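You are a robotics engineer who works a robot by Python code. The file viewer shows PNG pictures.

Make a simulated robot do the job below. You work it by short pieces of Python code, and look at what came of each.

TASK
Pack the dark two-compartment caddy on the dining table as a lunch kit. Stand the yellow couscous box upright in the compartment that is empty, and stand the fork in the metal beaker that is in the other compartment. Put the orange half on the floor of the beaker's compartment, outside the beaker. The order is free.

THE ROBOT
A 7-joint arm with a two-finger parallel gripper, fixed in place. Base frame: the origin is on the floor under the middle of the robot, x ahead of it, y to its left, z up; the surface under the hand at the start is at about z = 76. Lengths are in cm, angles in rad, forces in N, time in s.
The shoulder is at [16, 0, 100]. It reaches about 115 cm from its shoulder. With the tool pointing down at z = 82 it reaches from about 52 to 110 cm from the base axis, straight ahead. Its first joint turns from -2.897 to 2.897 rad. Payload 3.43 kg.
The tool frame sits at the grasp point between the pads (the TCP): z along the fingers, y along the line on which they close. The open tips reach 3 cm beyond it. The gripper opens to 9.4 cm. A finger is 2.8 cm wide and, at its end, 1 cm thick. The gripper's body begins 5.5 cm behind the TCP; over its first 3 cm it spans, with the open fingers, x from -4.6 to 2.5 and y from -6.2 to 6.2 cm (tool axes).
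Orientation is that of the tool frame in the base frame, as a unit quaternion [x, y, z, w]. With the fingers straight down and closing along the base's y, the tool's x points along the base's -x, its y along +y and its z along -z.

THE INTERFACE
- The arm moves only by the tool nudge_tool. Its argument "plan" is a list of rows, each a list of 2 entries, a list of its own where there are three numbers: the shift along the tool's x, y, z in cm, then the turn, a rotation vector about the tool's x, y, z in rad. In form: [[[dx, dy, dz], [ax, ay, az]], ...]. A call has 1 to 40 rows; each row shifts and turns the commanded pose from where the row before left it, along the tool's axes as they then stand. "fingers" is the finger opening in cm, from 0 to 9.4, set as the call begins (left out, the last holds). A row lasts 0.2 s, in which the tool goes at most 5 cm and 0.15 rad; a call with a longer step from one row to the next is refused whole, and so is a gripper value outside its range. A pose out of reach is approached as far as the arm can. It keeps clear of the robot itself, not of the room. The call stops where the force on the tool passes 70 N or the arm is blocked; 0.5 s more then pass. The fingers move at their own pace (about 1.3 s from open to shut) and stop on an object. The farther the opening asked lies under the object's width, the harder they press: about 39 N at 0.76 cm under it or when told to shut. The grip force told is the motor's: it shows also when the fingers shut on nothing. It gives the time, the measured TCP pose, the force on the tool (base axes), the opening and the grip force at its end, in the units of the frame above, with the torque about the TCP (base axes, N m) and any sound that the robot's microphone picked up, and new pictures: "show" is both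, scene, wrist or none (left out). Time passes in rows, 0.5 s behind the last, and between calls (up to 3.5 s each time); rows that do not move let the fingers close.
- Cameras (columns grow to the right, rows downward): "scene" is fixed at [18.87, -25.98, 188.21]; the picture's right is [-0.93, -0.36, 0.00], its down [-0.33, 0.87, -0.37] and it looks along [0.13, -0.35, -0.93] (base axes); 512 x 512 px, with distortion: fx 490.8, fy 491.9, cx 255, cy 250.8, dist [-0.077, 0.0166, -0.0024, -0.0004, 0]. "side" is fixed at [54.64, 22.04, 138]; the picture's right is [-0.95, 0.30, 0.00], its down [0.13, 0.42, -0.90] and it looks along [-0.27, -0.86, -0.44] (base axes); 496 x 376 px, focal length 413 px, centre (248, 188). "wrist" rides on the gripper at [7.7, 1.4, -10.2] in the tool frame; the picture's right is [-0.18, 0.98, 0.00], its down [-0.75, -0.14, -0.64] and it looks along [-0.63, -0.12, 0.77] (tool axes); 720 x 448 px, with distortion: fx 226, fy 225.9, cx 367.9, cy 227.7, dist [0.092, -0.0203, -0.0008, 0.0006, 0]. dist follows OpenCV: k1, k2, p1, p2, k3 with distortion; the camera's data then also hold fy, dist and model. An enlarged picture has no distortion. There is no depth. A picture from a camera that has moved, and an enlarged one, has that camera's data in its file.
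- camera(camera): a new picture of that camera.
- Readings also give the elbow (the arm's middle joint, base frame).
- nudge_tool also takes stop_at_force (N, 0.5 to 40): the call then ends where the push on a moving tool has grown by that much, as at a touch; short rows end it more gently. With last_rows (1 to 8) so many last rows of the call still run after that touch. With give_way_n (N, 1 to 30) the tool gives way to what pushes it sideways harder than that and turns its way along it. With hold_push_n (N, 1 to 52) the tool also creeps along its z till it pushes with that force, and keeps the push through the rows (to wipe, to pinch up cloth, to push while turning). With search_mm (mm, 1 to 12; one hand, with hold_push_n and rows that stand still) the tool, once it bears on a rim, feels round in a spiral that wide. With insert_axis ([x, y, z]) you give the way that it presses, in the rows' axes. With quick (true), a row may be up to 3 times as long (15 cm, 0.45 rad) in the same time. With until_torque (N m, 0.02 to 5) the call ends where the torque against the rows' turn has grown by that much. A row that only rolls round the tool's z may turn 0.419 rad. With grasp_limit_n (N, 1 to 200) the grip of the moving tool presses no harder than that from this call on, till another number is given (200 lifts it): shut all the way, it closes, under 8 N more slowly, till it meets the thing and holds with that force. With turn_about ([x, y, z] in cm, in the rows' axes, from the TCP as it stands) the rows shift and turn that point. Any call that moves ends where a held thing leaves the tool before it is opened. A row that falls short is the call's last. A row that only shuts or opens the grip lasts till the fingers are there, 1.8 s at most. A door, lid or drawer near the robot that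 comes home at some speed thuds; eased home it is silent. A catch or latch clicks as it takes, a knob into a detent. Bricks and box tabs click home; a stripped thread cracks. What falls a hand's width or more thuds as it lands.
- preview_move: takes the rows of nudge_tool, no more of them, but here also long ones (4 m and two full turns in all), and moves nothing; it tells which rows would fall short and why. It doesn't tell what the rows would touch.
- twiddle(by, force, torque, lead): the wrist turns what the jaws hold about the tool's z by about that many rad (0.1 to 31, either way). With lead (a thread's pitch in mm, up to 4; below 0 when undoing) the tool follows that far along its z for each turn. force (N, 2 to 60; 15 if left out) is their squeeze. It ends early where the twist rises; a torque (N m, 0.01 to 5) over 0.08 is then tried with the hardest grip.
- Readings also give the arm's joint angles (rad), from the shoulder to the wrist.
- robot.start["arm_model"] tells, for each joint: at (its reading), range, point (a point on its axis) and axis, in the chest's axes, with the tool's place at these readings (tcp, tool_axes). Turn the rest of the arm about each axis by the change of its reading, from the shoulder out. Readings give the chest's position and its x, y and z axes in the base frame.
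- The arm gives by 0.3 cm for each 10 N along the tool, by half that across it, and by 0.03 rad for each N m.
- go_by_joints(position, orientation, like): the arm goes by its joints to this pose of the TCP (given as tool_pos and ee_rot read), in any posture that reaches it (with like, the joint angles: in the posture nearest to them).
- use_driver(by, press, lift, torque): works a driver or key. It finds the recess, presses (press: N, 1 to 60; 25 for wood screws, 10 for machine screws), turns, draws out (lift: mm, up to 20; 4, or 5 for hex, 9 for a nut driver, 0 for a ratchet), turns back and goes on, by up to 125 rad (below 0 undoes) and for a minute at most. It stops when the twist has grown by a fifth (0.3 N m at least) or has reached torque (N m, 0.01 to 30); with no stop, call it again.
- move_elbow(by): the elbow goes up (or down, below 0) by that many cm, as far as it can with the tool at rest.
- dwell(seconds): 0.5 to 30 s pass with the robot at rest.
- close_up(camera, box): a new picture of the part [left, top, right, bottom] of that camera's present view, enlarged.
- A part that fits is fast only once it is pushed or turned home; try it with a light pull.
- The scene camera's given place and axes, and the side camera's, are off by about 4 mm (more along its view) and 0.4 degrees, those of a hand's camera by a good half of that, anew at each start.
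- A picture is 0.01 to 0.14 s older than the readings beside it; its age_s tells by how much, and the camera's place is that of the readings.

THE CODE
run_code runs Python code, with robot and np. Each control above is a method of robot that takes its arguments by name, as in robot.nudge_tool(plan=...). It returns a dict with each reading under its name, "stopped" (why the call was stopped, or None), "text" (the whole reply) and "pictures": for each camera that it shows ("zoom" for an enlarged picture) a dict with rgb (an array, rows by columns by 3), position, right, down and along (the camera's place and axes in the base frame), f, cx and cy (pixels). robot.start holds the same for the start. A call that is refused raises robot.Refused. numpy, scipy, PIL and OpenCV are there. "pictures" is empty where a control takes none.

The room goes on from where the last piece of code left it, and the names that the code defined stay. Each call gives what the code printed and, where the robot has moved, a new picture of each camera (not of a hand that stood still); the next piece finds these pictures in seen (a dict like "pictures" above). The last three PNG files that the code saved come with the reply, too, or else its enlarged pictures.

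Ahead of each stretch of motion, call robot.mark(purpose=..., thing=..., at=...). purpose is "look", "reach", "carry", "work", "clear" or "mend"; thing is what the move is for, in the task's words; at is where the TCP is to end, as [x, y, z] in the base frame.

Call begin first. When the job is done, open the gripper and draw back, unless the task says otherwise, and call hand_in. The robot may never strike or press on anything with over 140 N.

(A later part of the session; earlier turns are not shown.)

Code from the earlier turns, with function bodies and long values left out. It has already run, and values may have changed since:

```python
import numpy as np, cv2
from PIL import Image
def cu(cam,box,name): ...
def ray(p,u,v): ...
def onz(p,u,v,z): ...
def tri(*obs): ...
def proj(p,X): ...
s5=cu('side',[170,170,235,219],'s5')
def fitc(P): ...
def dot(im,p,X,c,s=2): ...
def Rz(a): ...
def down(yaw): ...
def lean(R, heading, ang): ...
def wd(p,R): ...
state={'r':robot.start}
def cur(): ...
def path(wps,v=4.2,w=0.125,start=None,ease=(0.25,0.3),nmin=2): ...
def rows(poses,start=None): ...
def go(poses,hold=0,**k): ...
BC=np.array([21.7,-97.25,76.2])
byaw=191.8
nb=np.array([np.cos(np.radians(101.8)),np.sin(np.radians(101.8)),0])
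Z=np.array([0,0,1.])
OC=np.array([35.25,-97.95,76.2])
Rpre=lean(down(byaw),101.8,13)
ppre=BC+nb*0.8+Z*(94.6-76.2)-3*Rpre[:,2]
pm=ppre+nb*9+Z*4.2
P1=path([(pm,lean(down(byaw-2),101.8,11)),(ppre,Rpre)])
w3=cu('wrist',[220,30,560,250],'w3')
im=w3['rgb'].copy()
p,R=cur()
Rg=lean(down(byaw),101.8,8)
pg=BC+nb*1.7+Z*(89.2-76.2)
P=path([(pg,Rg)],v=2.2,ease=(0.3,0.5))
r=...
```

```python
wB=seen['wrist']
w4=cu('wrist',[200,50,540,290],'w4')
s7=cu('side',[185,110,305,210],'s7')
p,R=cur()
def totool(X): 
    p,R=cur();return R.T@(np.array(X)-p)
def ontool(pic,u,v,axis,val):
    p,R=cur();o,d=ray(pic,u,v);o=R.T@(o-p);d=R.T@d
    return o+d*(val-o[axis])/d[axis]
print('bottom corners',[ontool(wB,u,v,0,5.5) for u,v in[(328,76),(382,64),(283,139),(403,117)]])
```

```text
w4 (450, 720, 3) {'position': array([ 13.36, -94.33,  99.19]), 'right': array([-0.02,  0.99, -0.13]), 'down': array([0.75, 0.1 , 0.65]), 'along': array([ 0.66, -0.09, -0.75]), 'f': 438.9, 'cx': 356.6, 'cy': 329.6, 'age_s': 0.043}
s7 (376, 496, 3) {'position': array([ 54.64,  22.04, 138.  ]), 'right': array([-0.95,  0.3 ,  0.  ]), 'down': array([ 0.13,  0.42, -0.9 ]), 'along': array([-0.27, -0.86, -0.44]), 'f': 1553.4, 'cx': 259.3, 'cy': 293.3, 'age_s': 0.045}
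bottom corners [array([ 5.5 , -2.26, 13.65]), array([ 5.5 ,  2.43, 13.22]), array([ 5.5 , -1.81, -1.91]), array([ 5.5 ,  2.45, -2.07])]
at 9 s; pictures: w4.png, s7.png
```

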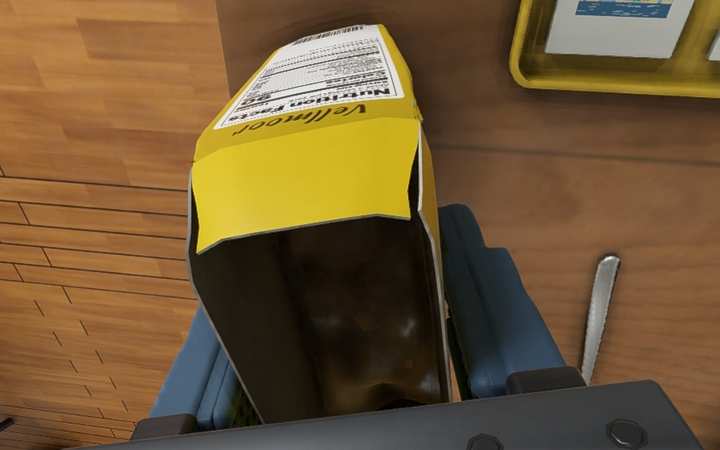

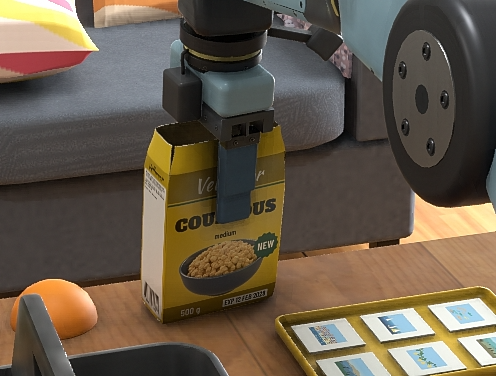

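```python
p,R=cur()
wps=[(p+nb*1.6+Z*3,lean(down(byaw-1),101.8,7.5)),
     ((24.3,-86.5,99.5),lean(down(168),101.8,3)),
     ((31,-72,104.3),down(120)),
     ((35.0,-59,104.0),down(93)),
     ((35.5,-55,102.0),down(90))]
P=path(wps,v=3.8,w=0.125,ease=(0.25,0.25))
for q,S in P: print(q,round(wd(q,S),1),'bottom',q+13.3*S[:,2])
pv=robot.preview_move(plan=rows(P))['text'];print(pv)
if 'every row' in pv:
    robot.mark(purpose='carry',thing='yellow couscous box',at=[35.5,-55,89.9])
    r=go(P,hold=0)
```

```text
[ 21.48 -95.61  89.51] 93.5 bottom [ 21.78 -97.36  76.32]
[ 21.35 -95.17  90.43] 93.2 bottom [ 21.67 -96.92  77.25]
[ 21.22 -94.35  91.94] 92.6 bottom [ 21.57 -96.06  78.75]
[ 21.4  -92.92  93.85] 91.6 bottom [ 21.72 -94.51  80.65]
[ 22.11 -91.01  95.98] 90.6 bottom [ 22.36 -92.33  82.74]
[ 23.08 -89.02  97.8 ] 89.6 bottom [ 23.26 -90.02  84.53]
[ 24.09 -86.97  99.24] 88.4 bottom [ 24.24 -87.7   85.96]
[ 25.09 -84.73 100.41] 86.8 bottom [ 25.21 -85.29  87.13]
[ 26.07 -82.68 101.48] 85.4 bottom [ 26.16 -83.09  88.18]
[ 27.04 -80.73 102.4 ] 84.1 bottom [ 27.1  -81.02  89.11]
[ 28.01 -78.8  103.17] 82.8 bottom [ 28.04 -78.98  89.88]
[ 28.98 -76.78 103.77] 81.4 bottom [ 28.99 -76.86  90.47]
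[ 29.97 -74.55 104.16] 79.6 bottom [ 29.98 -74.57  90.86]
[ 31.01 -71.96 104.3 ] 77.5 bottom [ 31.01 -71.96  91.  ]
[ 32.07 -69.13 104.29] 75.1 bottom [ 32.07 -69.13  90.99]
[ 33.11 -66.16 104.24] 72.6 bottom [ 33.11 -66.16  90.94]
[ 34.12 -62.87 104.16] 69.8 bottom [ 34.12 -62.87  90.86]
[ 34.84 -59.88 104.04] 67.3 bottom [ 34.84 -59.88  90.74]
[ 35.21 -57.59 103.6 ] 65.2 bottom [ 35.21 -57.59  90.3 ]
[ 35.39 -56.13 102.74] 63.7 bottom [ 35.39 -56.13  89.44]
[ 35.48 -55.28 102.18] 62.8 bottom [ 35.48 -55.28  88.88]
[ 35.5 -55.  102. ] 62.5 bottom [ 35.5 -55.   88.7]
every row is in reach
t: 13.7
tool_pos: [35.38, -54.7, 101.89]
ee_rot: [0.706, 0.709, 0.0, 0.005]
ft_force: [0.2, 0.1, -5.6]
torque: [0.03, -0.01, 0.01]
width: 5.21
finger_force: 12.6
joint angles: [0.962, 0.342, -0.332, 1.892, 0.141, 0.922, 0.208]
elbow: [26.43, -17.74, 145.31]
joints allow a turn about the tool's z of: [3.665, -3.491]
chest position: [16.1, -0.06, 99.91]
chest axes: [[1.0, 0.0, -0.0005], [0.0, 1.0, 0.0001], [0.0005, -0.0001, 1.0]]
err [-0.12  0.3  -0.11] [-0.4  -0.4   0.24]
at 14 s; pictures: scene, wrist, side
```

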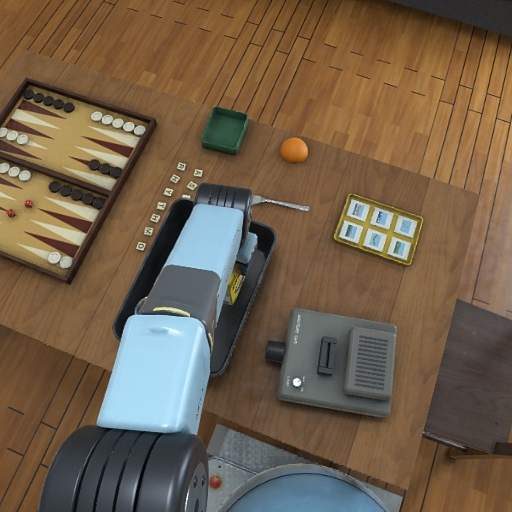

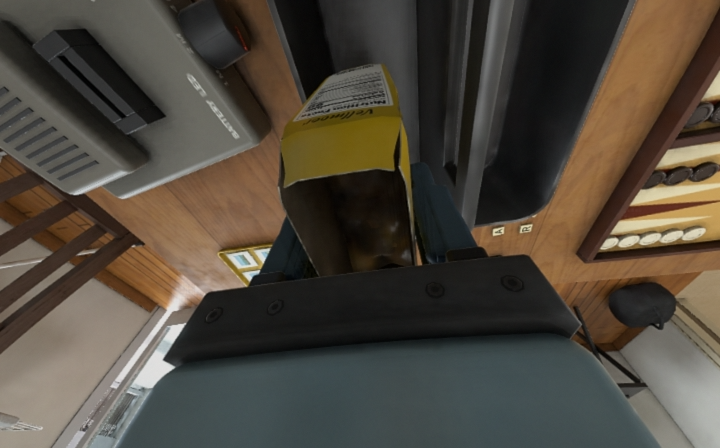

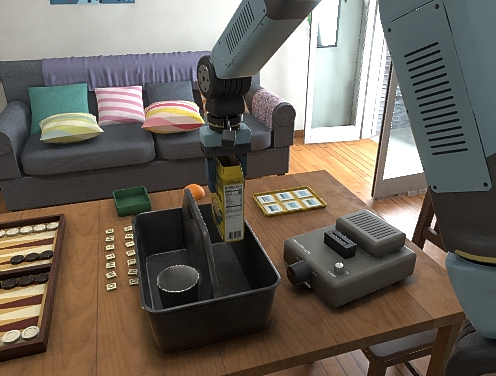

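```python
wC=seen['wrist']
w5=cu('wrist',[250,0,650,250],'w5')
im=w5['rgb'].copy()
def line(im,pic,A,B,c,s=1):
    pts=np.array([proj(pic,np.array(A)+(np.array(B)-np.array(A))*t)*s for t in np.linspace(0,1,12)])
    for q in pts: cv2.circle(im,(int(round(q[0])),int(round(q[1]))),2,c,-1)
im=np.clip((im/255.)**0.6*255,0,255).astype(np.uint8)
for x in (41.9,43.1): line(im,w5,(x,-62.6,96.2),(x,-42,96.2),(255,0,0))
for x in (29.4,55.2): line(im,w5,(x,-67,87.4),(x,-38,87.4),(0,255,0))
for x in (31.5,41.8,53.2): line(im,w5,(x,-67,76.6),(x,-38,76.6),(0,255,255))
Image.fromarray(im).save('w5.png')
s8=cu('side',[160,110,300,260],'s8')
```

```text
w5 (450, 720, 3) {'position': array([ 36.69, -46.9 , 112.18]), 'right': array([ 0.98, -0.18,  0.01]), 'down': array([-0.14, -0.75,  0.65]), 'along': array([-0.11, -0.64, -0.76]), 'f': 434.5, 'cx': 221.6, 'cy': 407.5, 'age_s': 0.023}
s8 (376, 496, 3) {'position': array([ 54.64,  22.04, 138.  ]), 'right': array([-0.95,  0.3 ,  0.  ]), 'down': array([ 0.13,  0.42, -0.9 ]), 'along': array([-0.27, -0.86, -0.44]), 'f': 1035.6, 'cx': 293.1, 'cy': 195.5, 'age_s': 0.025}
at 14 s; pictures: w5.png, s8.png
```

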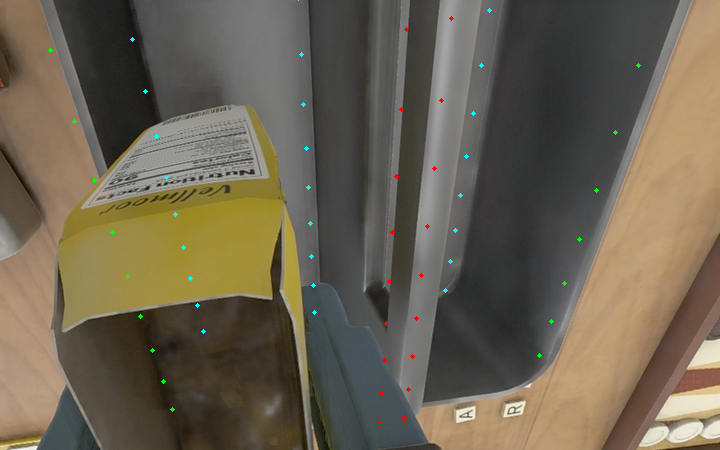

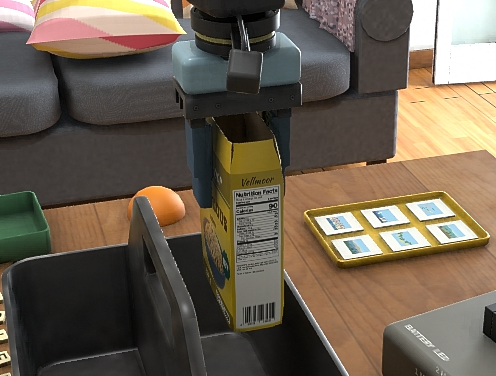

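```python
robot.mark(purpose='carry',thing='yellow couscous box',at=[35.7,-54.8,89.9])
r=go(path([((35.7,-54.8,91.2),down(90))],v=2.8,ease=(0.3,0.5)))
if r['stopped'] is None:
    p,R=cur()
    r=go([(np.array([p[0],p[1],p[2]-0.25*i]),down(90)) for i in range(1,10)],stop_at_force=4.5)
```

```text
t: 15.5
tool_pos: [35.59, -54.81, 91.23]
ee_rot: [0.709, 0.705, -0.004, -0.001]
ft_force: [0.0, 0.0, -5.1]
torque: [0.0, -0.03, -0.03]
width: 5.21
finger_force: 13.2
joint angles: [1.002, 0.48, -0.281, 1.969, 0.185, 0.717, 0.183]
elbow: [29.2, -22.99, 142.34]
joints allow a turn about the tool's z of: [3.665, -4.363]
chest position: [16.1, -0.07, 99.91]
chest axes: [[1.0, 0.0, -0.0005], [0.0, 1.0, 0.0002], [0.0005, -0.0002, 1.0]]
err [-0.11 -0.01  0.03] [-0.24  0.41 -0.32]
t: 17.8
tool_pos: [35.56, -54.75, 89.5]
ee_rot: [0.707, 0.707, 0.001, 0.0]
ft_force: [-0.3, 0.3, -4.6]
torque: [0.01, 0.02, 0.01]
width: 5.21
finger_force: 13.3
joint angles: [1.016, 0.504, -0.265, 1.977, 0.206, 0.686, 0.157]
elbow: [29.7, -23.93, 141.54]
joints allow a turn about the tool's z of: [3.665, -4.363]
chest position: [16.1, -0.06, 99.9]
chest axes: [[1.0, 0.0, -0.0005], [0.0, 1.0, 0.0001], [0.0005, -0.0001, 1.0]]
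stopped in row 9: the force on the tool changed by as much as was asked; the commanded pose now lies on the row's line, as far along as the tool got
err [-0.03  0.06  0.52] [ 0.08 -0.08  0.  ]
at 18 s; pictures: scene, wrist, side
```

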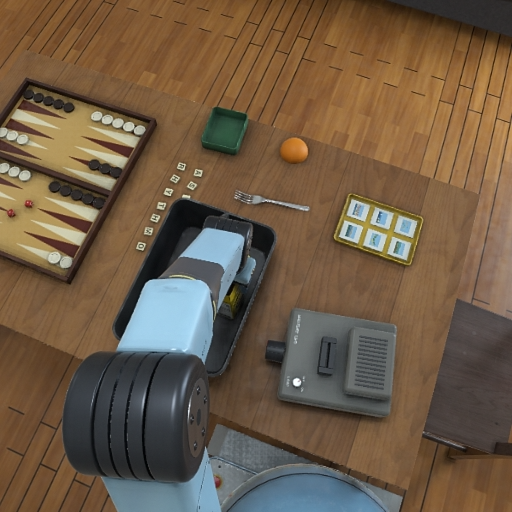

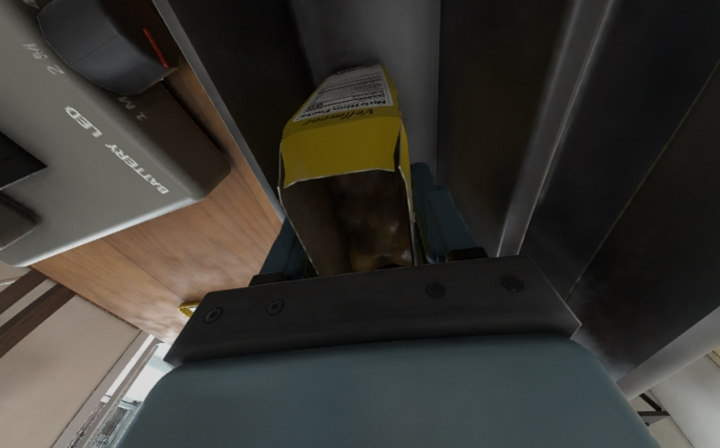

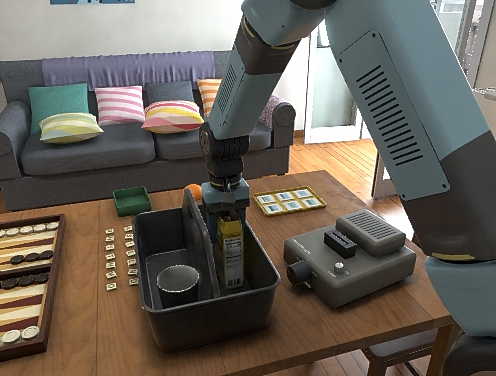

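```python
o,d=ray(s5,172,109);c=np.array([35.4,-97.95,76.2]);print('orange silhouette radius at top',np.linalg.norm(np.cross(c-o,d)))
p,R=cur()
Ro=lean(down(101),101,21);no=np.array([np.cos(np.radians(101)),np.sin(np.radians(101)),0])
popre=OC+Z*6.5+no*1.2-3*Ro[:,2]
up=np.array([p[0],p[1],97.8])
Pa=path([(up,down(90))],v=3.5,ease=(0.5,0.01))
wps=[(up,down(90)),((35.2,-60,100.6),down(91)),((34.8,-74,98.5),lean(down(96),101,8)),((34.7,-88,91.5),lean(down(100),101,18)),(popre,Ro)]
wps=[((p[0],p[1],93.5),down(90))]+wps
P=path(wps,v=4.0,ease=(0.2,0.3))
for q,S in P: print(q,round(wd(q,S),1),'tip',q+3*S[:,2])
print(robot.preview_move(plan=rows(P))['text'])
```

```text
orange silhouette radius at top 3.535518739677746
[ 35.56 -54.75  90.01] 59.0 tip [ 35.56 -54.75  87.01]
[ 35.56 -54.75  91.52] 59.3 tip [ 35.56 -54.75  88.52]
[ 35.56 -54.75  94.04] 59.9 tip [ 35.56 -54.75  91.04]
[ 35.56 -54.75  97.54] 60.8 tip [ 35.56 -54.75  94.54]
[ 35.36 -57.35  99.98] 63.8 tip [ 35.36 -57.35  96.98]
[ 35.15 -61.07 100.58] 67.3 tip [ 35.16 -61.07  97.58]
[ 35.01 -64.86 100.25] 70.1 tip [ 35.03 -64.94  97.25]
[ 34.9  -68.62  99.65] 72.5 tip [ 34.94 -68.83  96.66]
[ 34.82 -72.35  98.88] 74.7 tip [ 34.89 -72.7   95.9 ]
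[ 34.78 -76.03  97.91] 77.1 tip [ 34.87 -76.51  94.95]
[ 34.74 -79.55  96.45] 79.1 tip [ 34.86 -80.16  93.51]
[ 34.72 -82.9   94.64] 81.0 tip [ 34.86 -83.65  91.74]
[ 34.7  -86.16  92.66] 83.0 tip [ 34.87 -87.02  89.79]
[ 34.7  -89.23  90.7 ] 85.2 tip [ 34.89 -90.16  87.86]
[ 34.73 -91.65  88.93] 87.0 tip [ 34.92 -92.64  86.11]
[ 34.76 -93.47  87.47] 88.4 tip [ 34.96 -94.49  84.65]
[ 34.79 -94.73  86.38] 89.4 tip [ 34.99 -95.77  83.58]
[ 34.81 -95.47  85.72] 90.1 tip [ 35.01 -96.53  82.92]
[ 34.82 -95.72  85.5 ] 90.3 tip [ 35.02 -96.77  82.7 ]
every row is in reach
at 18 s; pictures: scene, wrist, side
```

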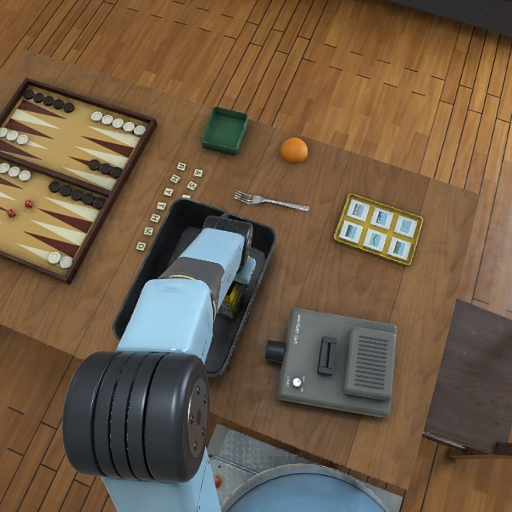

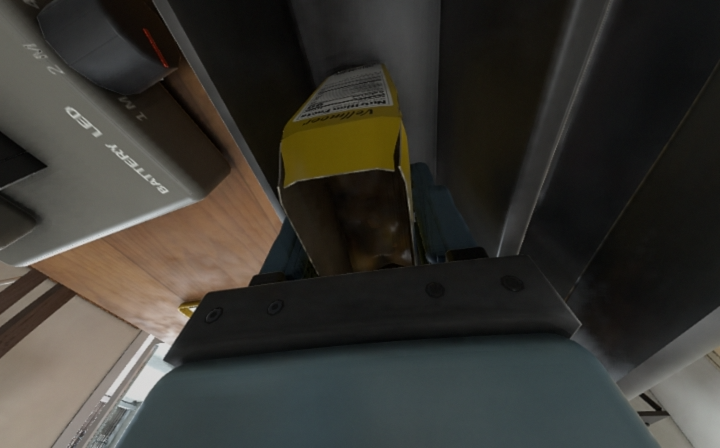

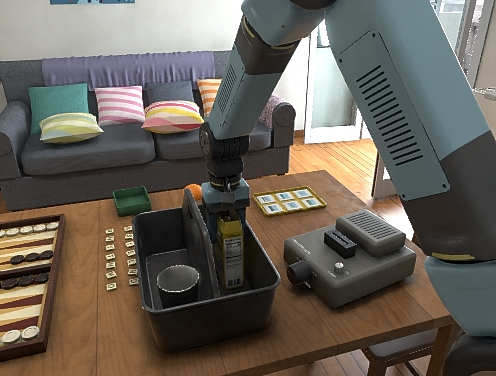

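```python
p,R=cur()
up=np.array([p[0],p[1],98.6])
robot.mark(purpose='clear',thing='yellow couscous box',at=[float(x) for x in up])
r=go([(p,R)]*3+path([(up,down(90))],v=3.5,ease=(0.45,0.35)),fingers=7.0)
if r['stopped'] is None:
    wps=[((35.1,-61,100.0),down(91)),((34.8,-74,98.0),lean(down(96),101,8)),((34.7,-88,91.3),lean(down(100),101,18)),(popre,Ro)]
    robot.mark(purpose='reach',thing='orange half',at=[float(x) for x in popre])
    r=go(path(wps,v=4.2,ease=(0.25,0.3)),fingers=9.4)
```

```text
t: 20.3
tool_pos: [35.51, -54.74, 98.34]
ee_rot: [0.706, 0.708, 0.003, -0.001]
ft_force: [0.2, 0.7, 0.9]
torque: [0.02, 0.0, -0.01]
width: 7.03
finger_force: 0.0
joint angles: [0.983, 0.387, -0.307, 1.916, 0.155, 0.864, 0.199]
elbow: [27.67, -19.18, 144.63]
joints allow a turn about the tool's z of: [3.665, -4.363]
chest position: [16.09, -0.06, 99.91]
chest axes: [[1.0, 0.0, -0.0004], [0.0, 1.0, 0.0001], [0.0004, -0.0001, 1.0]]
err [-0.05  0.01 -0.26] [ 0.32 -0.16  0.16]
t: 23.8
tool_pos: [34.91, -95.97, 85.91]
ee_rot: [0.626, 0.758, -0.116, 0.139]
ft_force: [-0.3, -1.2, 0.6]
torque: [0.0, 0.0, 0.04]
width: 9.44
finger_force: 0.1
joint angles: [1.3, 1.168, -0.222, 0.756, 0.253, 0.873, -0.098]
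elbow: [27.73, -46.26, 115.76]
joints allow a turn about the tool's z of: [3.316, -3.316]
chest position: [16.09, -0.07, 99.91]
chest axes: [[1.0, 0.0, -0.0004], [0.0, 1.0, 0.0001], [0.0004, -0.0001, 1.0]]
err [ 0.09 -0.25  0.41] [ 0.11  0.13 -0.12]
at 24 s; pictures: scene, wrist, side
```

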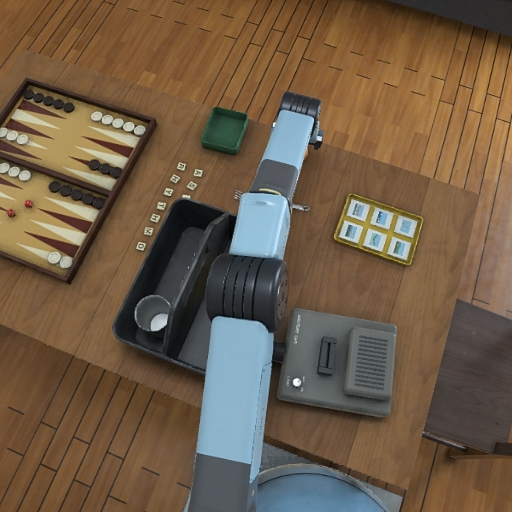

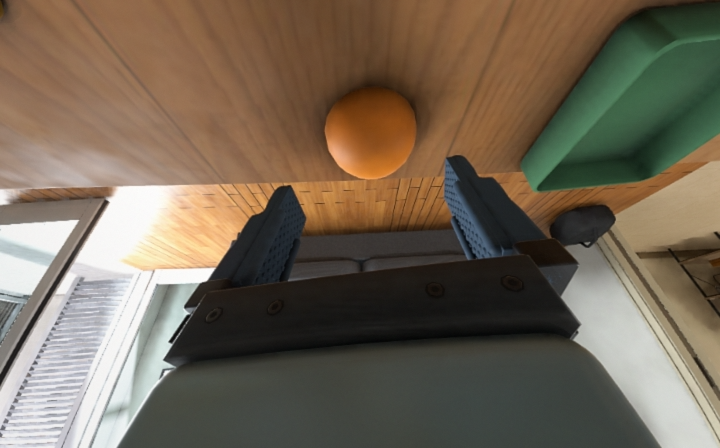

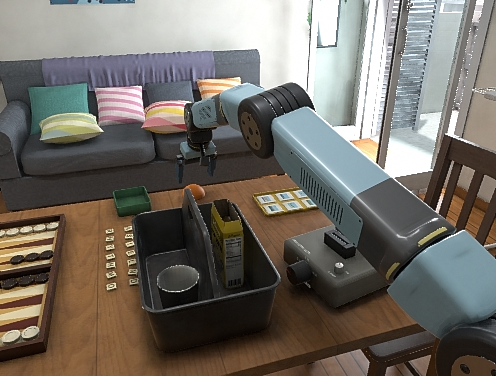

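```python
def fresh(cam='wrist'):
    r=robot.camera(camera=cam)
    if 'tool_pos' in r: state['r']=r
    else: print('no readings',r.keys())
    return r['pictures'][cam]
wD=fresh();print(cur()[0],state['r']['ee_rot'])
w6=cu('wrist',[260,60,500,210],'w6')
rgb=w6['rgb'].astype(float)
hsv=cv2.cvtColor(w6['rgb'],cv2.COLOR_RGB2HSV)
m=(hsv[...,1]>185).astype(np.uint8)
m=cv2.morphologyEx(m,cv2.MORPH_CLOSE,np.ones((7,7)))
cs,_=cv2.findContours(m,cv2.RETR_EXTERNAL,cv2.CHAIN_APPROX_NONE);c=max(cs,key=cv2.contourArea)
im=w6['rgb'].copy();cv2.drawContours(im,[cv2.convexHull(c)],-1,(0,255,0),1)
for a in np.linspace(0,6.28,24): dot(im,w6,OC+3.72*np.array([np.cos(a),np.sin(a),0]),(255,0,0),1)
Image.fromarray(im).save('w6.png')
s9=cu('side',[150,130,270,221],'s9')
```

```text
no readings dict_keys(['stopped', 'text', 'taken', 'pictures'])
[ 34.91 -95.97  85.91] [0.626, 0.758, -0.116, 0.139]
w6 (450, 720, 3) {'position': array([ 34.18, -84.95,  92.64]), 'right': array([1.  , 0.02, 0.07]), 'down': array([-0.05, -0.49,  0.87]), 'along': array([ 0.05, -0.87, -0.49]), 'f': 694.7, 'cx': 325.4, 'cy': 498.4, 'age_s': 0.033}
s9 (376, 496, 3) {'position': array([ 54.64,  22.04, 138.  ]), 'right': array([-0.95,  0.3 ,  0.  ]), 'down': array([ 0.13,  0.42, -0.9 ]), 'along': array([-0.27, -0.86, -0.44]), 'f': 1707.0, 'cx': 405.0, 'cy': 239.6, 'age_s': 0.035}
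at 24 s; pictures: w6.png, s9.png
```

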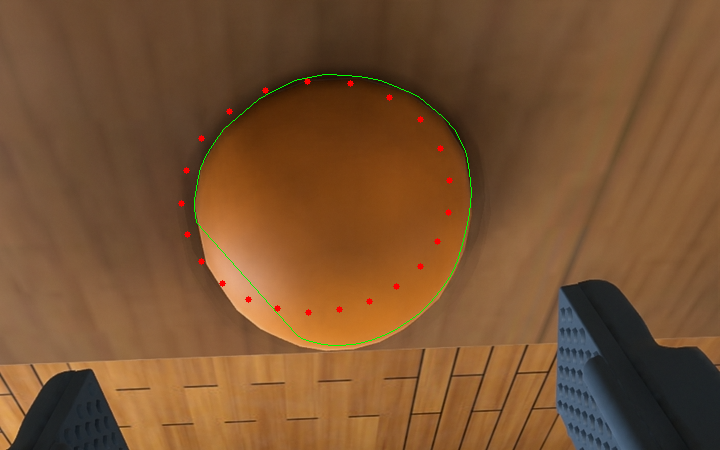

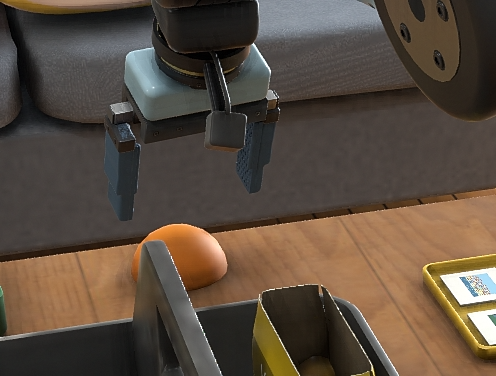

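```python
pts=[(195,205),(203,165),(225,127),(260,98),(297,80),(330,74),(378,79),(418,96),(455,129),(467,155),(471,192)]
for z in (75.9,76.2,76.5): print(z,fitc([onz(w6,u,v,z) for u,v in pts])[:2])
print('tips',ontool(w6,559,287,2,3),ontool(w6,93,370,2,3), ontool(w6,557,407,2,3))
p,R=cur()
im=cv2.resize(s9['rgb'],None,fx=2,fy=2,interpolation=cv2.INTER_CUBIC)
for y in(-4.7,4.7):
    for x in(-1.4,1.4): dot(im,s9,p+R@np.array([x,y,3]),(0,255,0),2)
Image.fromarray(im).save('s9.png')
print('table edge wrist',onz(w6,10,364,76.2),onz(w6,540,343,76.2))
```

```text
75.9 (array([ 35.76, -98.15]), np.float64(3.88))
76.2 (array([ 35.73, -97.91]), np.float64(3.81))
76.5 (array([ 35.71, -97.67]), np.float64(3.74))
tips [1.49 4.88 3.  ] [ 1.44 -4.89  3.  ] [-1.35  4.91  3.  ]
table edge wrist [  24.73 -103.6    76.2 ] [  43.23 -103.55   76.2 ]
at 24 s; pictures: s9.png
```

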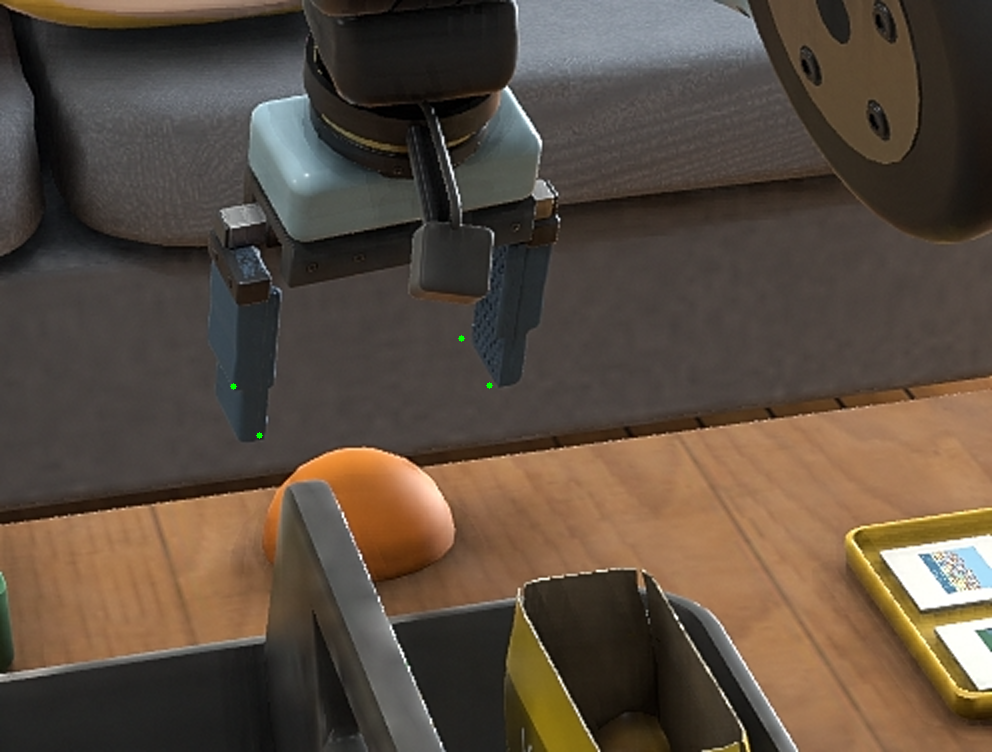

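```python
OC=np.array([35.75,-97.92,76.2])
Ro=lean(down(101),101,17)
po=OC-no*0.15+Z*0.55-3*Ro[:,2]
print(po,wd(po,Ro))
robot.mark(purpose='reach',thing='orange half',at=[float(x) for x in po])
r=go(path([(po+Z*1.0+no*0.15,Ro)],v=2.0,ease=(0.3,0.5)))
if r['stopped'] is None:
    r=go(path([(po,Ro)],v=0.4,ease=(0.1,0.3)),stop_at_force=3)
p,R=cur();print('low corner',p+R@np.array([1.4,4.9,3]),p+R@np.array([1.4,-4.9,3]))
w7=cu('wrist',[240,90,520,265],'w7')
s10=cu('side',[160,150,240,211],'s10')
```

```text
[ 35.61 -97.21  79.62] 93.1161795909752
t: 25.2
tool_pos: [35.34, -97.06, 80.49]
ee_rot: [0.63, 0.762, -0.098, 0.116]
ft_force: [-0.2, 0.4, 1.0]
torque: [0.03, 0.03, 0.0]
width: 9.44
finger_force: 0.0
joint angles: [1.314, 1.314, -0.227, 0.559, 0.246, 0.979, -0.066]
elbow: [27.35, -47.85, 108.74]
joints allow a turn about the tool's z of: [3.142, -3.142]
chest position: [16.09, -0.06, 99.91]
chest axes: [[1.0, 0.0, -0.0004], [0.0, 1.0, 0.0001], [0.0004, -0.0001, 1.0]]
err [-0.24 -0.   -0.13] [-0.49  0.09 -0.19]
t: 26.2
tool_pos: [35.77, -97.15, 79.47]
ee_rot: [0.627, 0.765, -0.092, 0.114]
ft_force: [0.7, -0.1, -0.2]
torque: [-0.01, 0.01, 0.01]
width: 9.44
finger_force: 0.1
joint angles: [1.319, 1.351, -0.222, 0.497, 0.248, 1.014, -0.065]
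elbow: [27.45, -48.1, 106.76]
joints allow a turn about the tool's z of: [3.142, -3.142]
chest position: [16.09, -0.06, 99.91]
chest axes: [[1.0, 0.0, -0.0004], [0.0, 1.0, 0.0001], [0.0004, -0.0001, 1.0]]
err [ 0.16  0.06 -0.15] [ 0.17 -0.09  0.34]
low corner [ 40.49 -95.72  76.2 ] [ 30.88 -97.65  76.18]
w7 (450, 720, 3) {'position': array([ 35.05, -86.66,  87.1 ]), 'right': array([1.  , 0.02, 0.06]), 'down': array([-0.04, -0.55,  0.83]), 'along': array([ 0.05, -0.83, -0.55]), 'f': 595.6, 'cx': 331.0, 'cy': 351.9, 'age_s': 0.023}
s10 (376, 496, 3) {'position': array([ 54.64,  22.04, 138.  ]), 'right': array([-0.95,  0.3 ,  0.  ]), 'down': array([ 0.13,  0.42, -0.9 ]), 'along': array([-0.27, -0.86, -0.44]), 'f': 2546.6, 'cx': 543.9, 'cy': 234.2, 'age_s': 0.025}
at 26 s; pictures: scene, wrist, side, w7.png, s10.png
```

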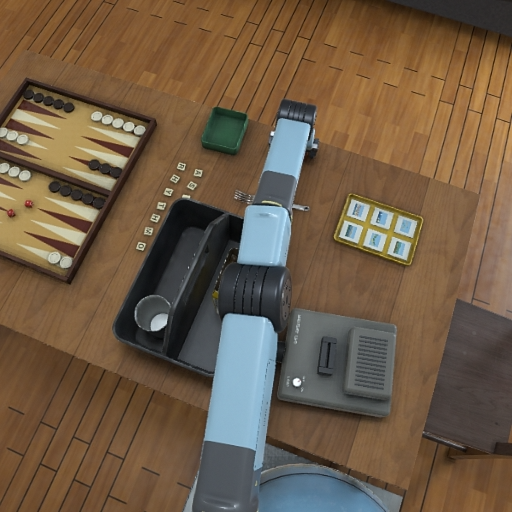

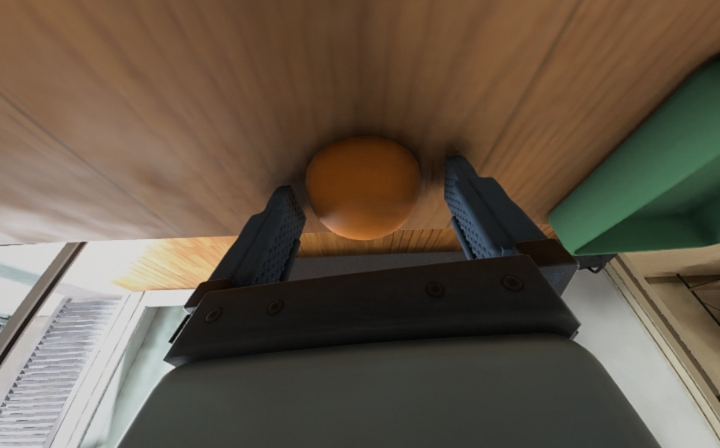

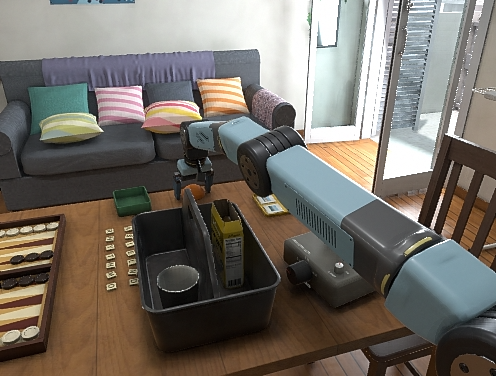

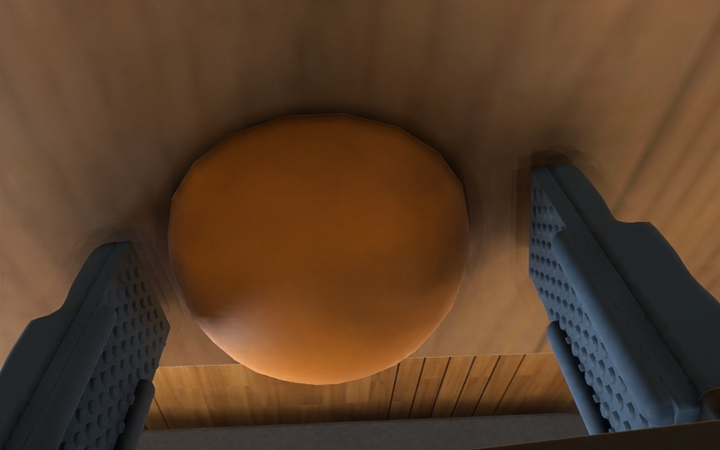

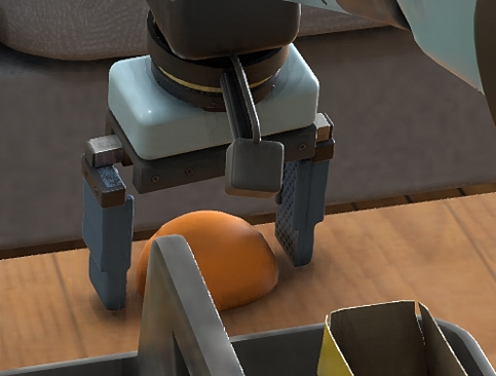

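```python
r=go([],hold=1,fingers=0,grasp_limit_n=14)
w8=cu('wrist',[240,90,520,265],'w8')
print([ontool(w7,u,v,0,0) for u,v in [(169,240),(469,230)]])
```

```text
t: 28.2
tool_pos: [35.79, -97.12, 79.51]
ee_rot: [0.627, 0.765, -0.092, 0.113]
ft_force: [0.2, -1.0, 1.3]
mean force: [0.03, -0.08, 0.58]
torque: [-0.02, 0.0, 0.01]
width: 7.31
finger_force: 11.1
joint angles: [1.319, 1.349, -0.223, 0.501, 0.246, 1.012, -0.065]
elbow: [27.36, -48.32, 106.74]
joints allow a turn about the tool's z of: [3.142, -3.142]
chest position: [16.09, -0.06, 99.91]
chest axes: [[1.0, 0.0, -0.0004], [0.0, 1.0, 0.0001], [0.0004, -0.0001, 1.0]]
w8 (450, 720, 3) {'position': array([ 35.09, -86.62,  87.13]), 'right': array([1.  , 0.02, 0.05]), 'down': array([-0.03, -0.55,  0.83]), 'along': array([ 0.05, -0.83, -0.55]), 'f': 595.6, 'cx': 331.0, 'cy': 351.9, 'age_s': 0.032}
[array([ 0.  , -4.96,  5.41]), array([0.  , 3.45, 3.15])]
at 28 s; pictures: scene, wrist, side, w8.png
```

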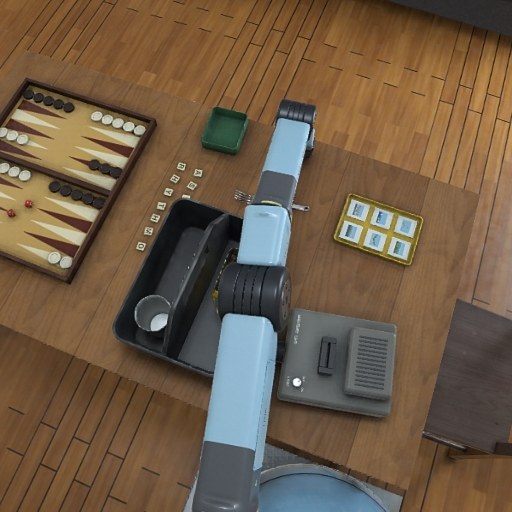

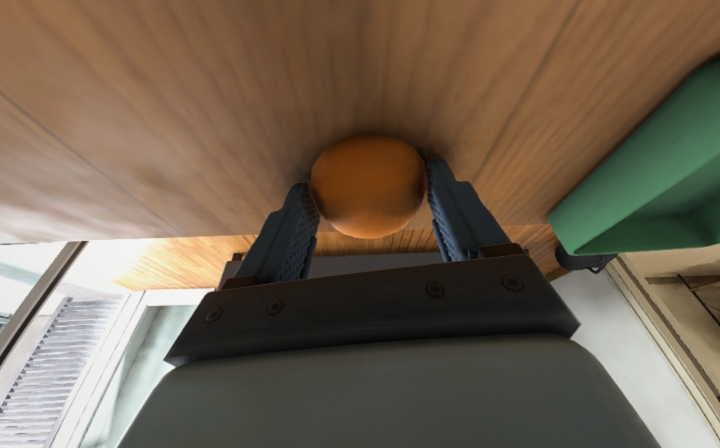

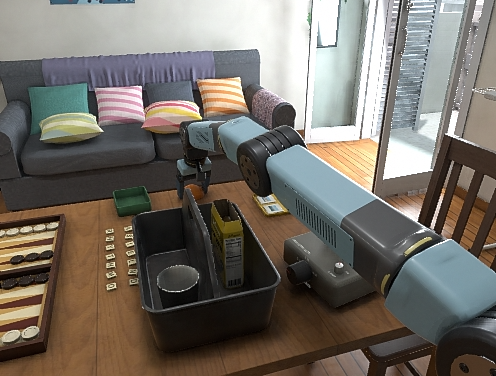

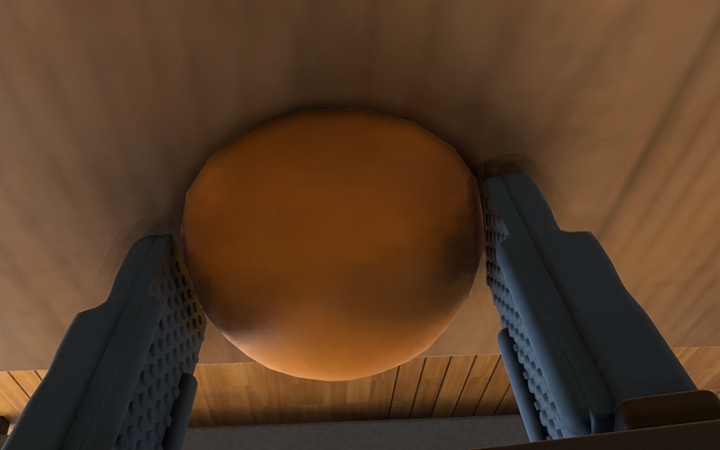

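```python
p,R=cur()
def Ry(yaw,t): return lean(down(yaw),yaw,t)
Rpl=Ry(0,12)
OP=np.array([48.5,-58.0,76.45])
ph=OP+Z*(90.0-76.45)-3*Rpl[:,2]
wps=[(p+Z*3+no*0.4,Ry(99,17)),((39.5,-91.5,88.5),Ry(72,16)),((46.5,-80,94),Ry(28,14)),((49.3,-68,94.6),Ry(3,12)),(ph,Rpl)]
P=path(wps,v=3.8,w=0.135,ease=(0.22,0.25))
for q,S in P: print(q,round(wd(q,S),1),'tip',q+3*S[:,2])
pv=robot.preview_move(plan=rows(P))['text'];print(pv)
if 'every row' in pv:
    robot.mark(purpose='carry',thing='orange half',at=[49.1,-58,80])
    r=go(P)
```

```text
[ 35.77 -97.09  79.9 ] 93.1 tip [ 35.94 -97.94  77.03]
[ 35.73 -96.98  81.04] 93.0 tip [ 35.88 -97.83  78.17]
[ 35.73 -96.61  82.92] 92.6 tip [ 35.86 -97.48  80.05]
[ 36.27 -95.65  84.81] 91.9 tip [ 36.31 -96.52  81.94]
[ 37.27 -94.36  86.27] 91.2 tip [ 37.21 -95.22  83.39]
[ 38.47 -92.89  87.48] 90.6 tip [ 38.3  -93.71  84.6 ]
[ 39.67 -91.26  88.68] 90.0 tip [ 39.4  -92.04  85.8 ]
[ 40.87 -89.57  89.93] 89.4 tip [ 40.51 -90.29  87.04]
[ 42.11 -87.87  91.09] 88.9 tip [ 41.68 -88.53  88.2 ]
[ 43.36 -86.07  92.14] 88.5 tip [ 42.86 -86.65  89.24]
[ 44.58 -84.09  93.03] 87.9 tip [ 44.02 -84.59  90.13]
[ 45.74 -81.84  93.7 ] 87.0 tip [ 45.12 -82.25  90.79]
[ 46.77 -79.25  94.08] 85.8 tip [ 46.12 -79.57  91.16]
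[ 47.7  -76.51  94.3 ] 84.4 tip [ 47.04 -76.73  91.38]
[ 48.56 -73.4   94.47] 82.6 tip [ 47.91 -73.53  91.54]
[ 49.2  -69.78  94.58] 80.2 tip [ 48.57 -69.83  91.65]
[ 49.3  -66.18  94.53] 77.3 tip [ 48.68 -66.21  91.59]
[ 49.28 -63.2   94.13] 74.7 tip [ 48.66 -63.21  91.2 ]
[ 49.24 -60.91  93.66] 72.7 tip [ 48.61 -60.91  90.72]
[ 49.18 -59.28  93.27] 71.3 tip [ 48.56 -59.28  90.33]
[ 49.14 -58.32  93.02] 70.4 tip [ 48.52 -58.32  90.08]
[ 49.12 -58.    92.93] 70.1 tip [ 48.5 -58.   90. ]
every row is in reach
t: 30.7
tool_pos: [42.33, -87.87, 91.05]
ee_rot: [0.876, 0.464, -0.115, 0.066]
ft_force: [1.0, 0.0, -0.8]
torque: [0.02, 0.06, -0.03]
width: 5.53
finger_force: 0.0
joint angles: [1.049, 1.08, -0.483, 0.867, 0.25, 1.08, 0.815]
elbow: [37.04, -40.65, 120.17]
joints allow a turn about the tool's z of: [2.443, -4.189]
chest position: [16.06, 0.0, 99.87]
chest axes: [[1.0, 0.0, -0.0009], [0.0, 1.0, 0.0], [0.0009, 0.0, 1.0]]
stopped in row 11: the held thing left the tool; the commanded pose is now the measured one
err [ -6.79 -29.87  -1.88] [-2.04  2.72 55.86]
at 31 s; pictures: scene, wrist, side
```

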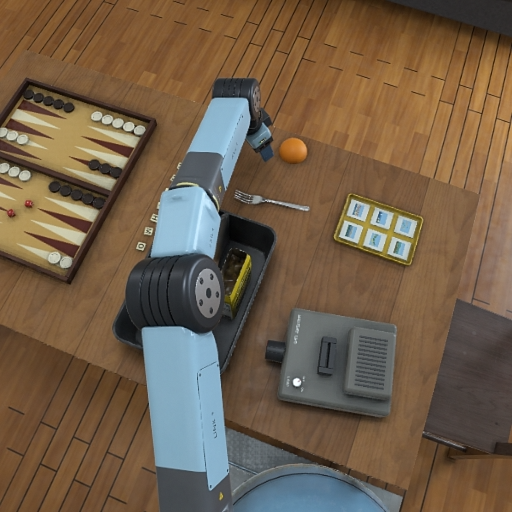

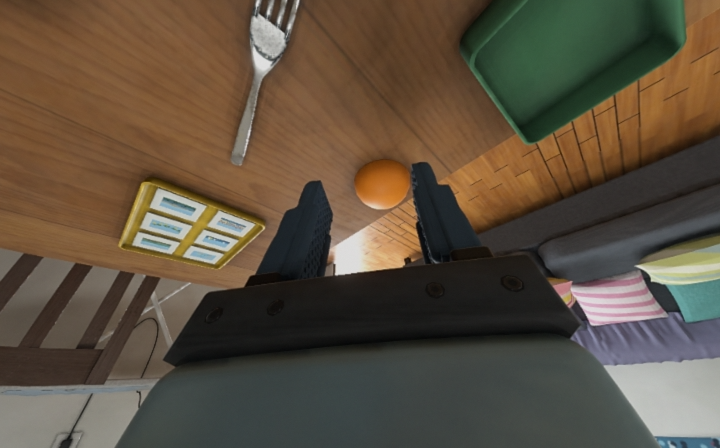

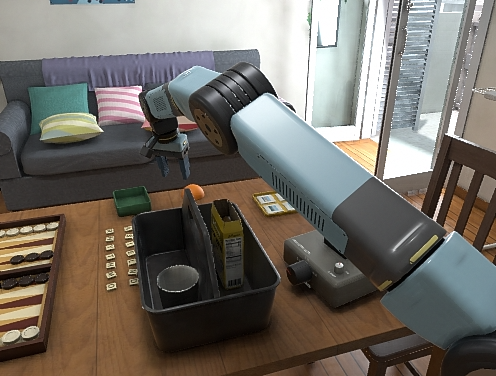

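```python
z6=cu('scene',[265,120,325,180],'z6')
s11=cu('side',[170,170,235,219],'s11')
w9=cu('wrist',[320,140,450,222],'w9')
```

```text
z6 (512, 512, 3) {'position': array([ 18.87, -25.98, 188.21]), 'right': array([-0.93, -0.36,  0.  ]), 'down': array([-0.33,  0.87, -0.37]), 'along': array([ 0.13, -0.35, -0.93]), 'f': 4155.8, 'cx': -84.8, 'cy': 1110.5, 'age_s': 0.027}
s11 (376, 496, 3) {'position': array([ 54.64,  22.04, 138.  ]), 'right': array([-0.95,  0.3 ,  0.  ]), 'down': array([ 0.13,  0.42, -0.9 ]), 'along': array([-0.27, -0.86, -0.44]), 'f': 3152.6, 'cx': 595.2, 'cy': 138.4, 'age_s': 0.044}
w9 (450, 720, 3) {'position': array([ 48.83, -80.43,  98.91]), 'right': array([ 0.71, -0.7 ,  0.05]), 'down': array([-0.44, -0.38,  0.81]), 'along': array([-0.55, -0.6 , -0.58]), 'f': 1257.8, 'cx': 267.0, 'cy': 481.0, 'age_s': 0.044}
at 33 s; pictures: z6.png, s11.png, w9.png
```

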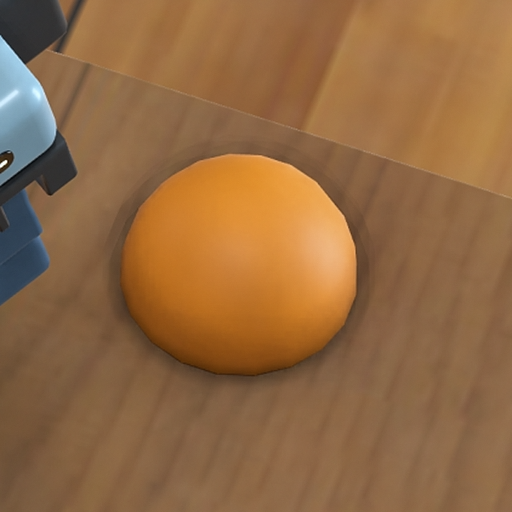

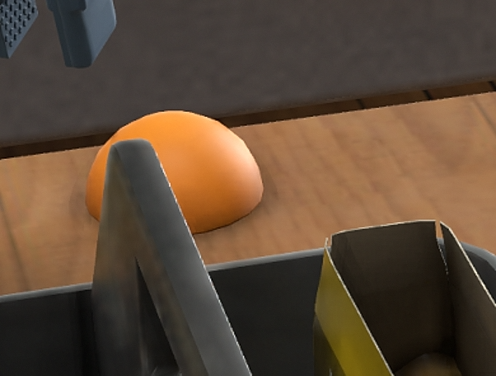

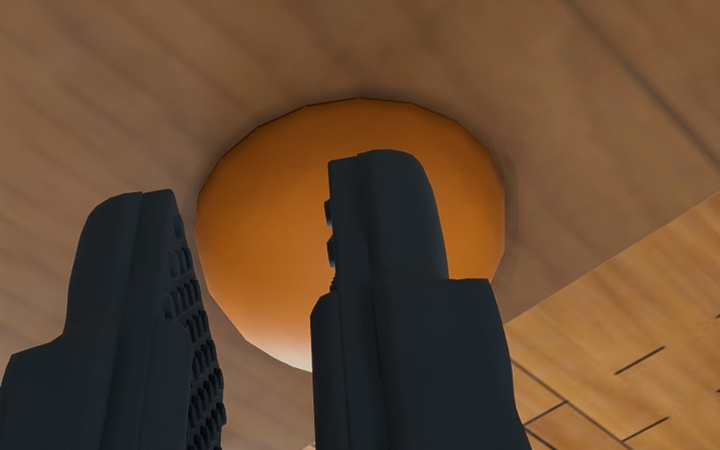

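```python
p6=[(195,205),(203,165),(225,127),(260,98),(297,80),(330,74),(378,79),(418,96),(455,129),(467,155),(471,192)]
p7=[(169,235),(172,198),(192,165),(232,135),(290,116),(345,114),(398,127),(440,153),(463,186),(469,222)]
p8=[(182,230),(186,193),(207,160),(247,130),(303,111),(358,110),(411,123),(453,149),(476,182),(482,218)]
p9=[(198,195),(220,158),(257,127),(306,104),(360,97),(412,102),(458,120),(490,150),(504,185),(506,215)]
for z in (75.6,75.8,76.0,76.2,76.4):
    print(z,*[ (fitc([onz(w,u,v,z) for u,v in P_])[:2]) for w,P_ in((w6,p6),(w7,p7),(w8,p8),(w9,p9))])
w10=cu('wrist',[330,150,430,260],'w10')
s12=cu('side',[135,110,215,190],'s12')
```

```text
75.6 (array([ 35.79, -98.38]), np.float64(3.95)) (array([ 35.66, -98.62]), np.float64(4.05)) (array([ 36. , -98.5]), np.float64(4.03)) (array([ 35.75, -98.33]), np.float64(3.91))
75.8 (array([ 35.77, -98.22]), np.float64(3.9)) (array([ 35.65, -98.41]), np.float64(3.98)) (array([ 35.99, -98.29]), np.float64(3.96)) (array([ 35.86, -98.18]), np.float64(3.88))
76.0 (array([ 35.75, -98.07]), np.float64(3.86)) (array([ 35.64, -98.2 ]), np.float64(3.91)) (array([ 35.97, -98.08]), np.float64(3.89)) (array([ 35.97, -98.03]), np.float64(3.85))
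76.2 (array([ 35.73, -97.91]), np.float64(3.81)) (array([ 35.63, -98.  ]), np.float64(3.84)) (array([ 35.96, -97.88]), np.float64(3.82)) (array([ 36.08, -97.87]), np.float64(3.81))
76.4 (array([ 35.72, -97.75]), np.float64(3.76)) (array([ 35.62, -97.79]), np.float64(3.77)) (array([ 35.94, -97.67]), np.float64(3.76)) (array([ 36.19, -97.72]), np.float64(3.78))
w10 (450, 720, 3) {'position': array([ 48.72, -80.48,  98.92]), 'right': array([ 0.71, -0.7 ,  0.05]), 'down': array([-0.44, -0.38,  0.81]), 'along': array([-0.55, -0.6 , -0.58]), 'f': 932.7, 'cx': 310.7, 'cy': 316.8, 'age_s': 0.042}
s12 (376, 496, 3) {'position': array([ 54.64,  22.04, 138.  ]), 'right': array([-0.95,  0.3 ,  0.  ]), 'down': array([ 0.13,  0.42, -0.9 ]), 'along': array([-0.27, -0.86, -0.44]), 'f': 1941.8, 'cx': 591.1, 'cy': 366.6, 'age_s': 0.044}
at 34 s; pictures: w10.png, s12.png
```

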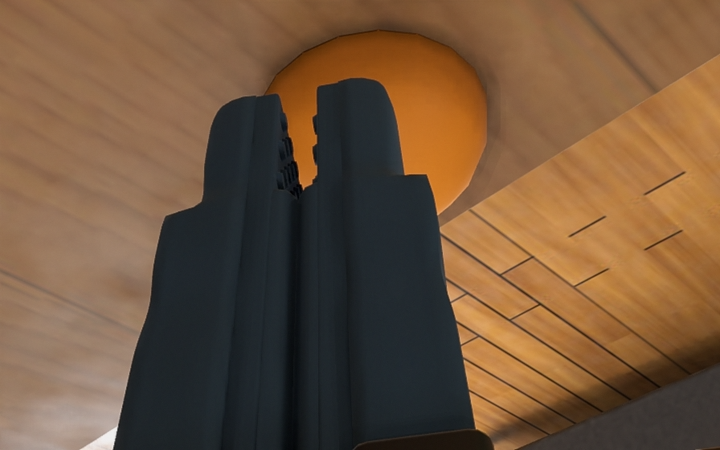

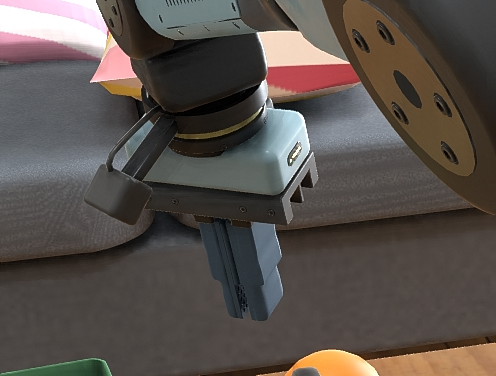

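```python
OC=np.array([35.97,-98.05,76.0])
Ro=Ry(101,19)
po=OC-no*0.75+Z*(1.4*np.sin(np.radians(19)))-3*Ro[:,2]
print(po,wd(po,Ro))
st=(np.array([42.22,-87.92,91.06]),cur()[1])
P=path([(po+Z*6+no*2.2,Ry(97,19)),(po+Z*1.0+no*0.1,Ro)],v=2.6,w=0.1,ease=(0.3,0.45))
for i,(q,S) in enumerate(P): print(i+1,q,round(wd(q,S),1),'tip',q+3*S[:,2])
robot.mark(purpose='mend',thing='orange half',at=[float(x) for x in po])
r=go(P,fingers=9.4,grasp_limit_n=200)
```

```text
[ 35.93 -97.83  79.29] 93.1137448735914
1 [ 42.21 -87.95  91.05] 88.8 tip [ 41.79 -88.62  88.16]
2 [ 41.85 -88.18  91.04] 88.8 tip [ 41.45 -88.87  88.15]
3 [ 41.26 -88.57  91.  ] 88.7 tip [ 40.89 -89.29  88.11]
4 [ 40.46 -89.12  90.88] 88.6 tip [ 40.14 -89.89  88.  ]
5 [ 39.47 -89.87  90.62] 88.5 tip [ 39.2  -90.69  87.74]
6 [ 38.45 -90.71  90.18] 88.5 tip [ 38.26 -91.58  87.32]
7 [ 37.5  -91.64  89.55] 88.7 tip [ 37.38 -92.54  86.7 ]
8 [ 36.63 -92.68  88.67] 89.1 tip [ 36.58 -93.62  85.82]
9 [ 35.91 -93.91  87.41] 89.7 tip [ 35.94 -94.87  84.57]
10 [ 35.53 -95.27  85.8 ] 90.7 tip [ 35.63 -96.23  82.97]
11 [ 35.53 -96.27  84.24] 91.6 tip [ 35.67 -97.24  81.41]
12 [ 35.61 -96.84  82.83] 92.1 tip [ 35.78 -97.81  79.99]
13 [ 35.72 -97.24  81.72] 92.5 tip [ 35.89 -98.2   78.88]
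14 [ 35.81 -97.51  80.92] 92.8 tip [ 36.   -98.47  78.09]
15 [ 35.88 -97.67  80.45] 92.9 tip [ 36.07 -98.63  77.61]
16 [ 35.91 -97.73  80.29] 93.0 tip [ 36.09 -98.69  77.46]
t: 37.7
tool_pos: [35.63, -97.94, 80.14]
ee_rot: [0.629, 0.76, -0.104, 0.123]
ft_force: [-0.3, -0.1, -0.8]
torque: [0.02, -0.06, 0.0]
width: 9.41
finger_force: 0.0
joint angles: [1.326, 1.347, -0.204, 0.49, 0.216, 0.99, -0.047]
elbow: [27.15, -48.11, 107.28]
joints allow a turn about the tool's z of: [3.142, -3.142]
chest position: [16.01, 0.0, 99.88]
chest axes: [[1.0, 0.0, -0.0004], [0.0, 1.0, 0.0001], [0.0004, -0.0001, 1.0]]
err [-0.28 -0.21 -0.15] [ 0.41  0.27 -0.26]
at 38 s; pictures: scene, wrist, side
```

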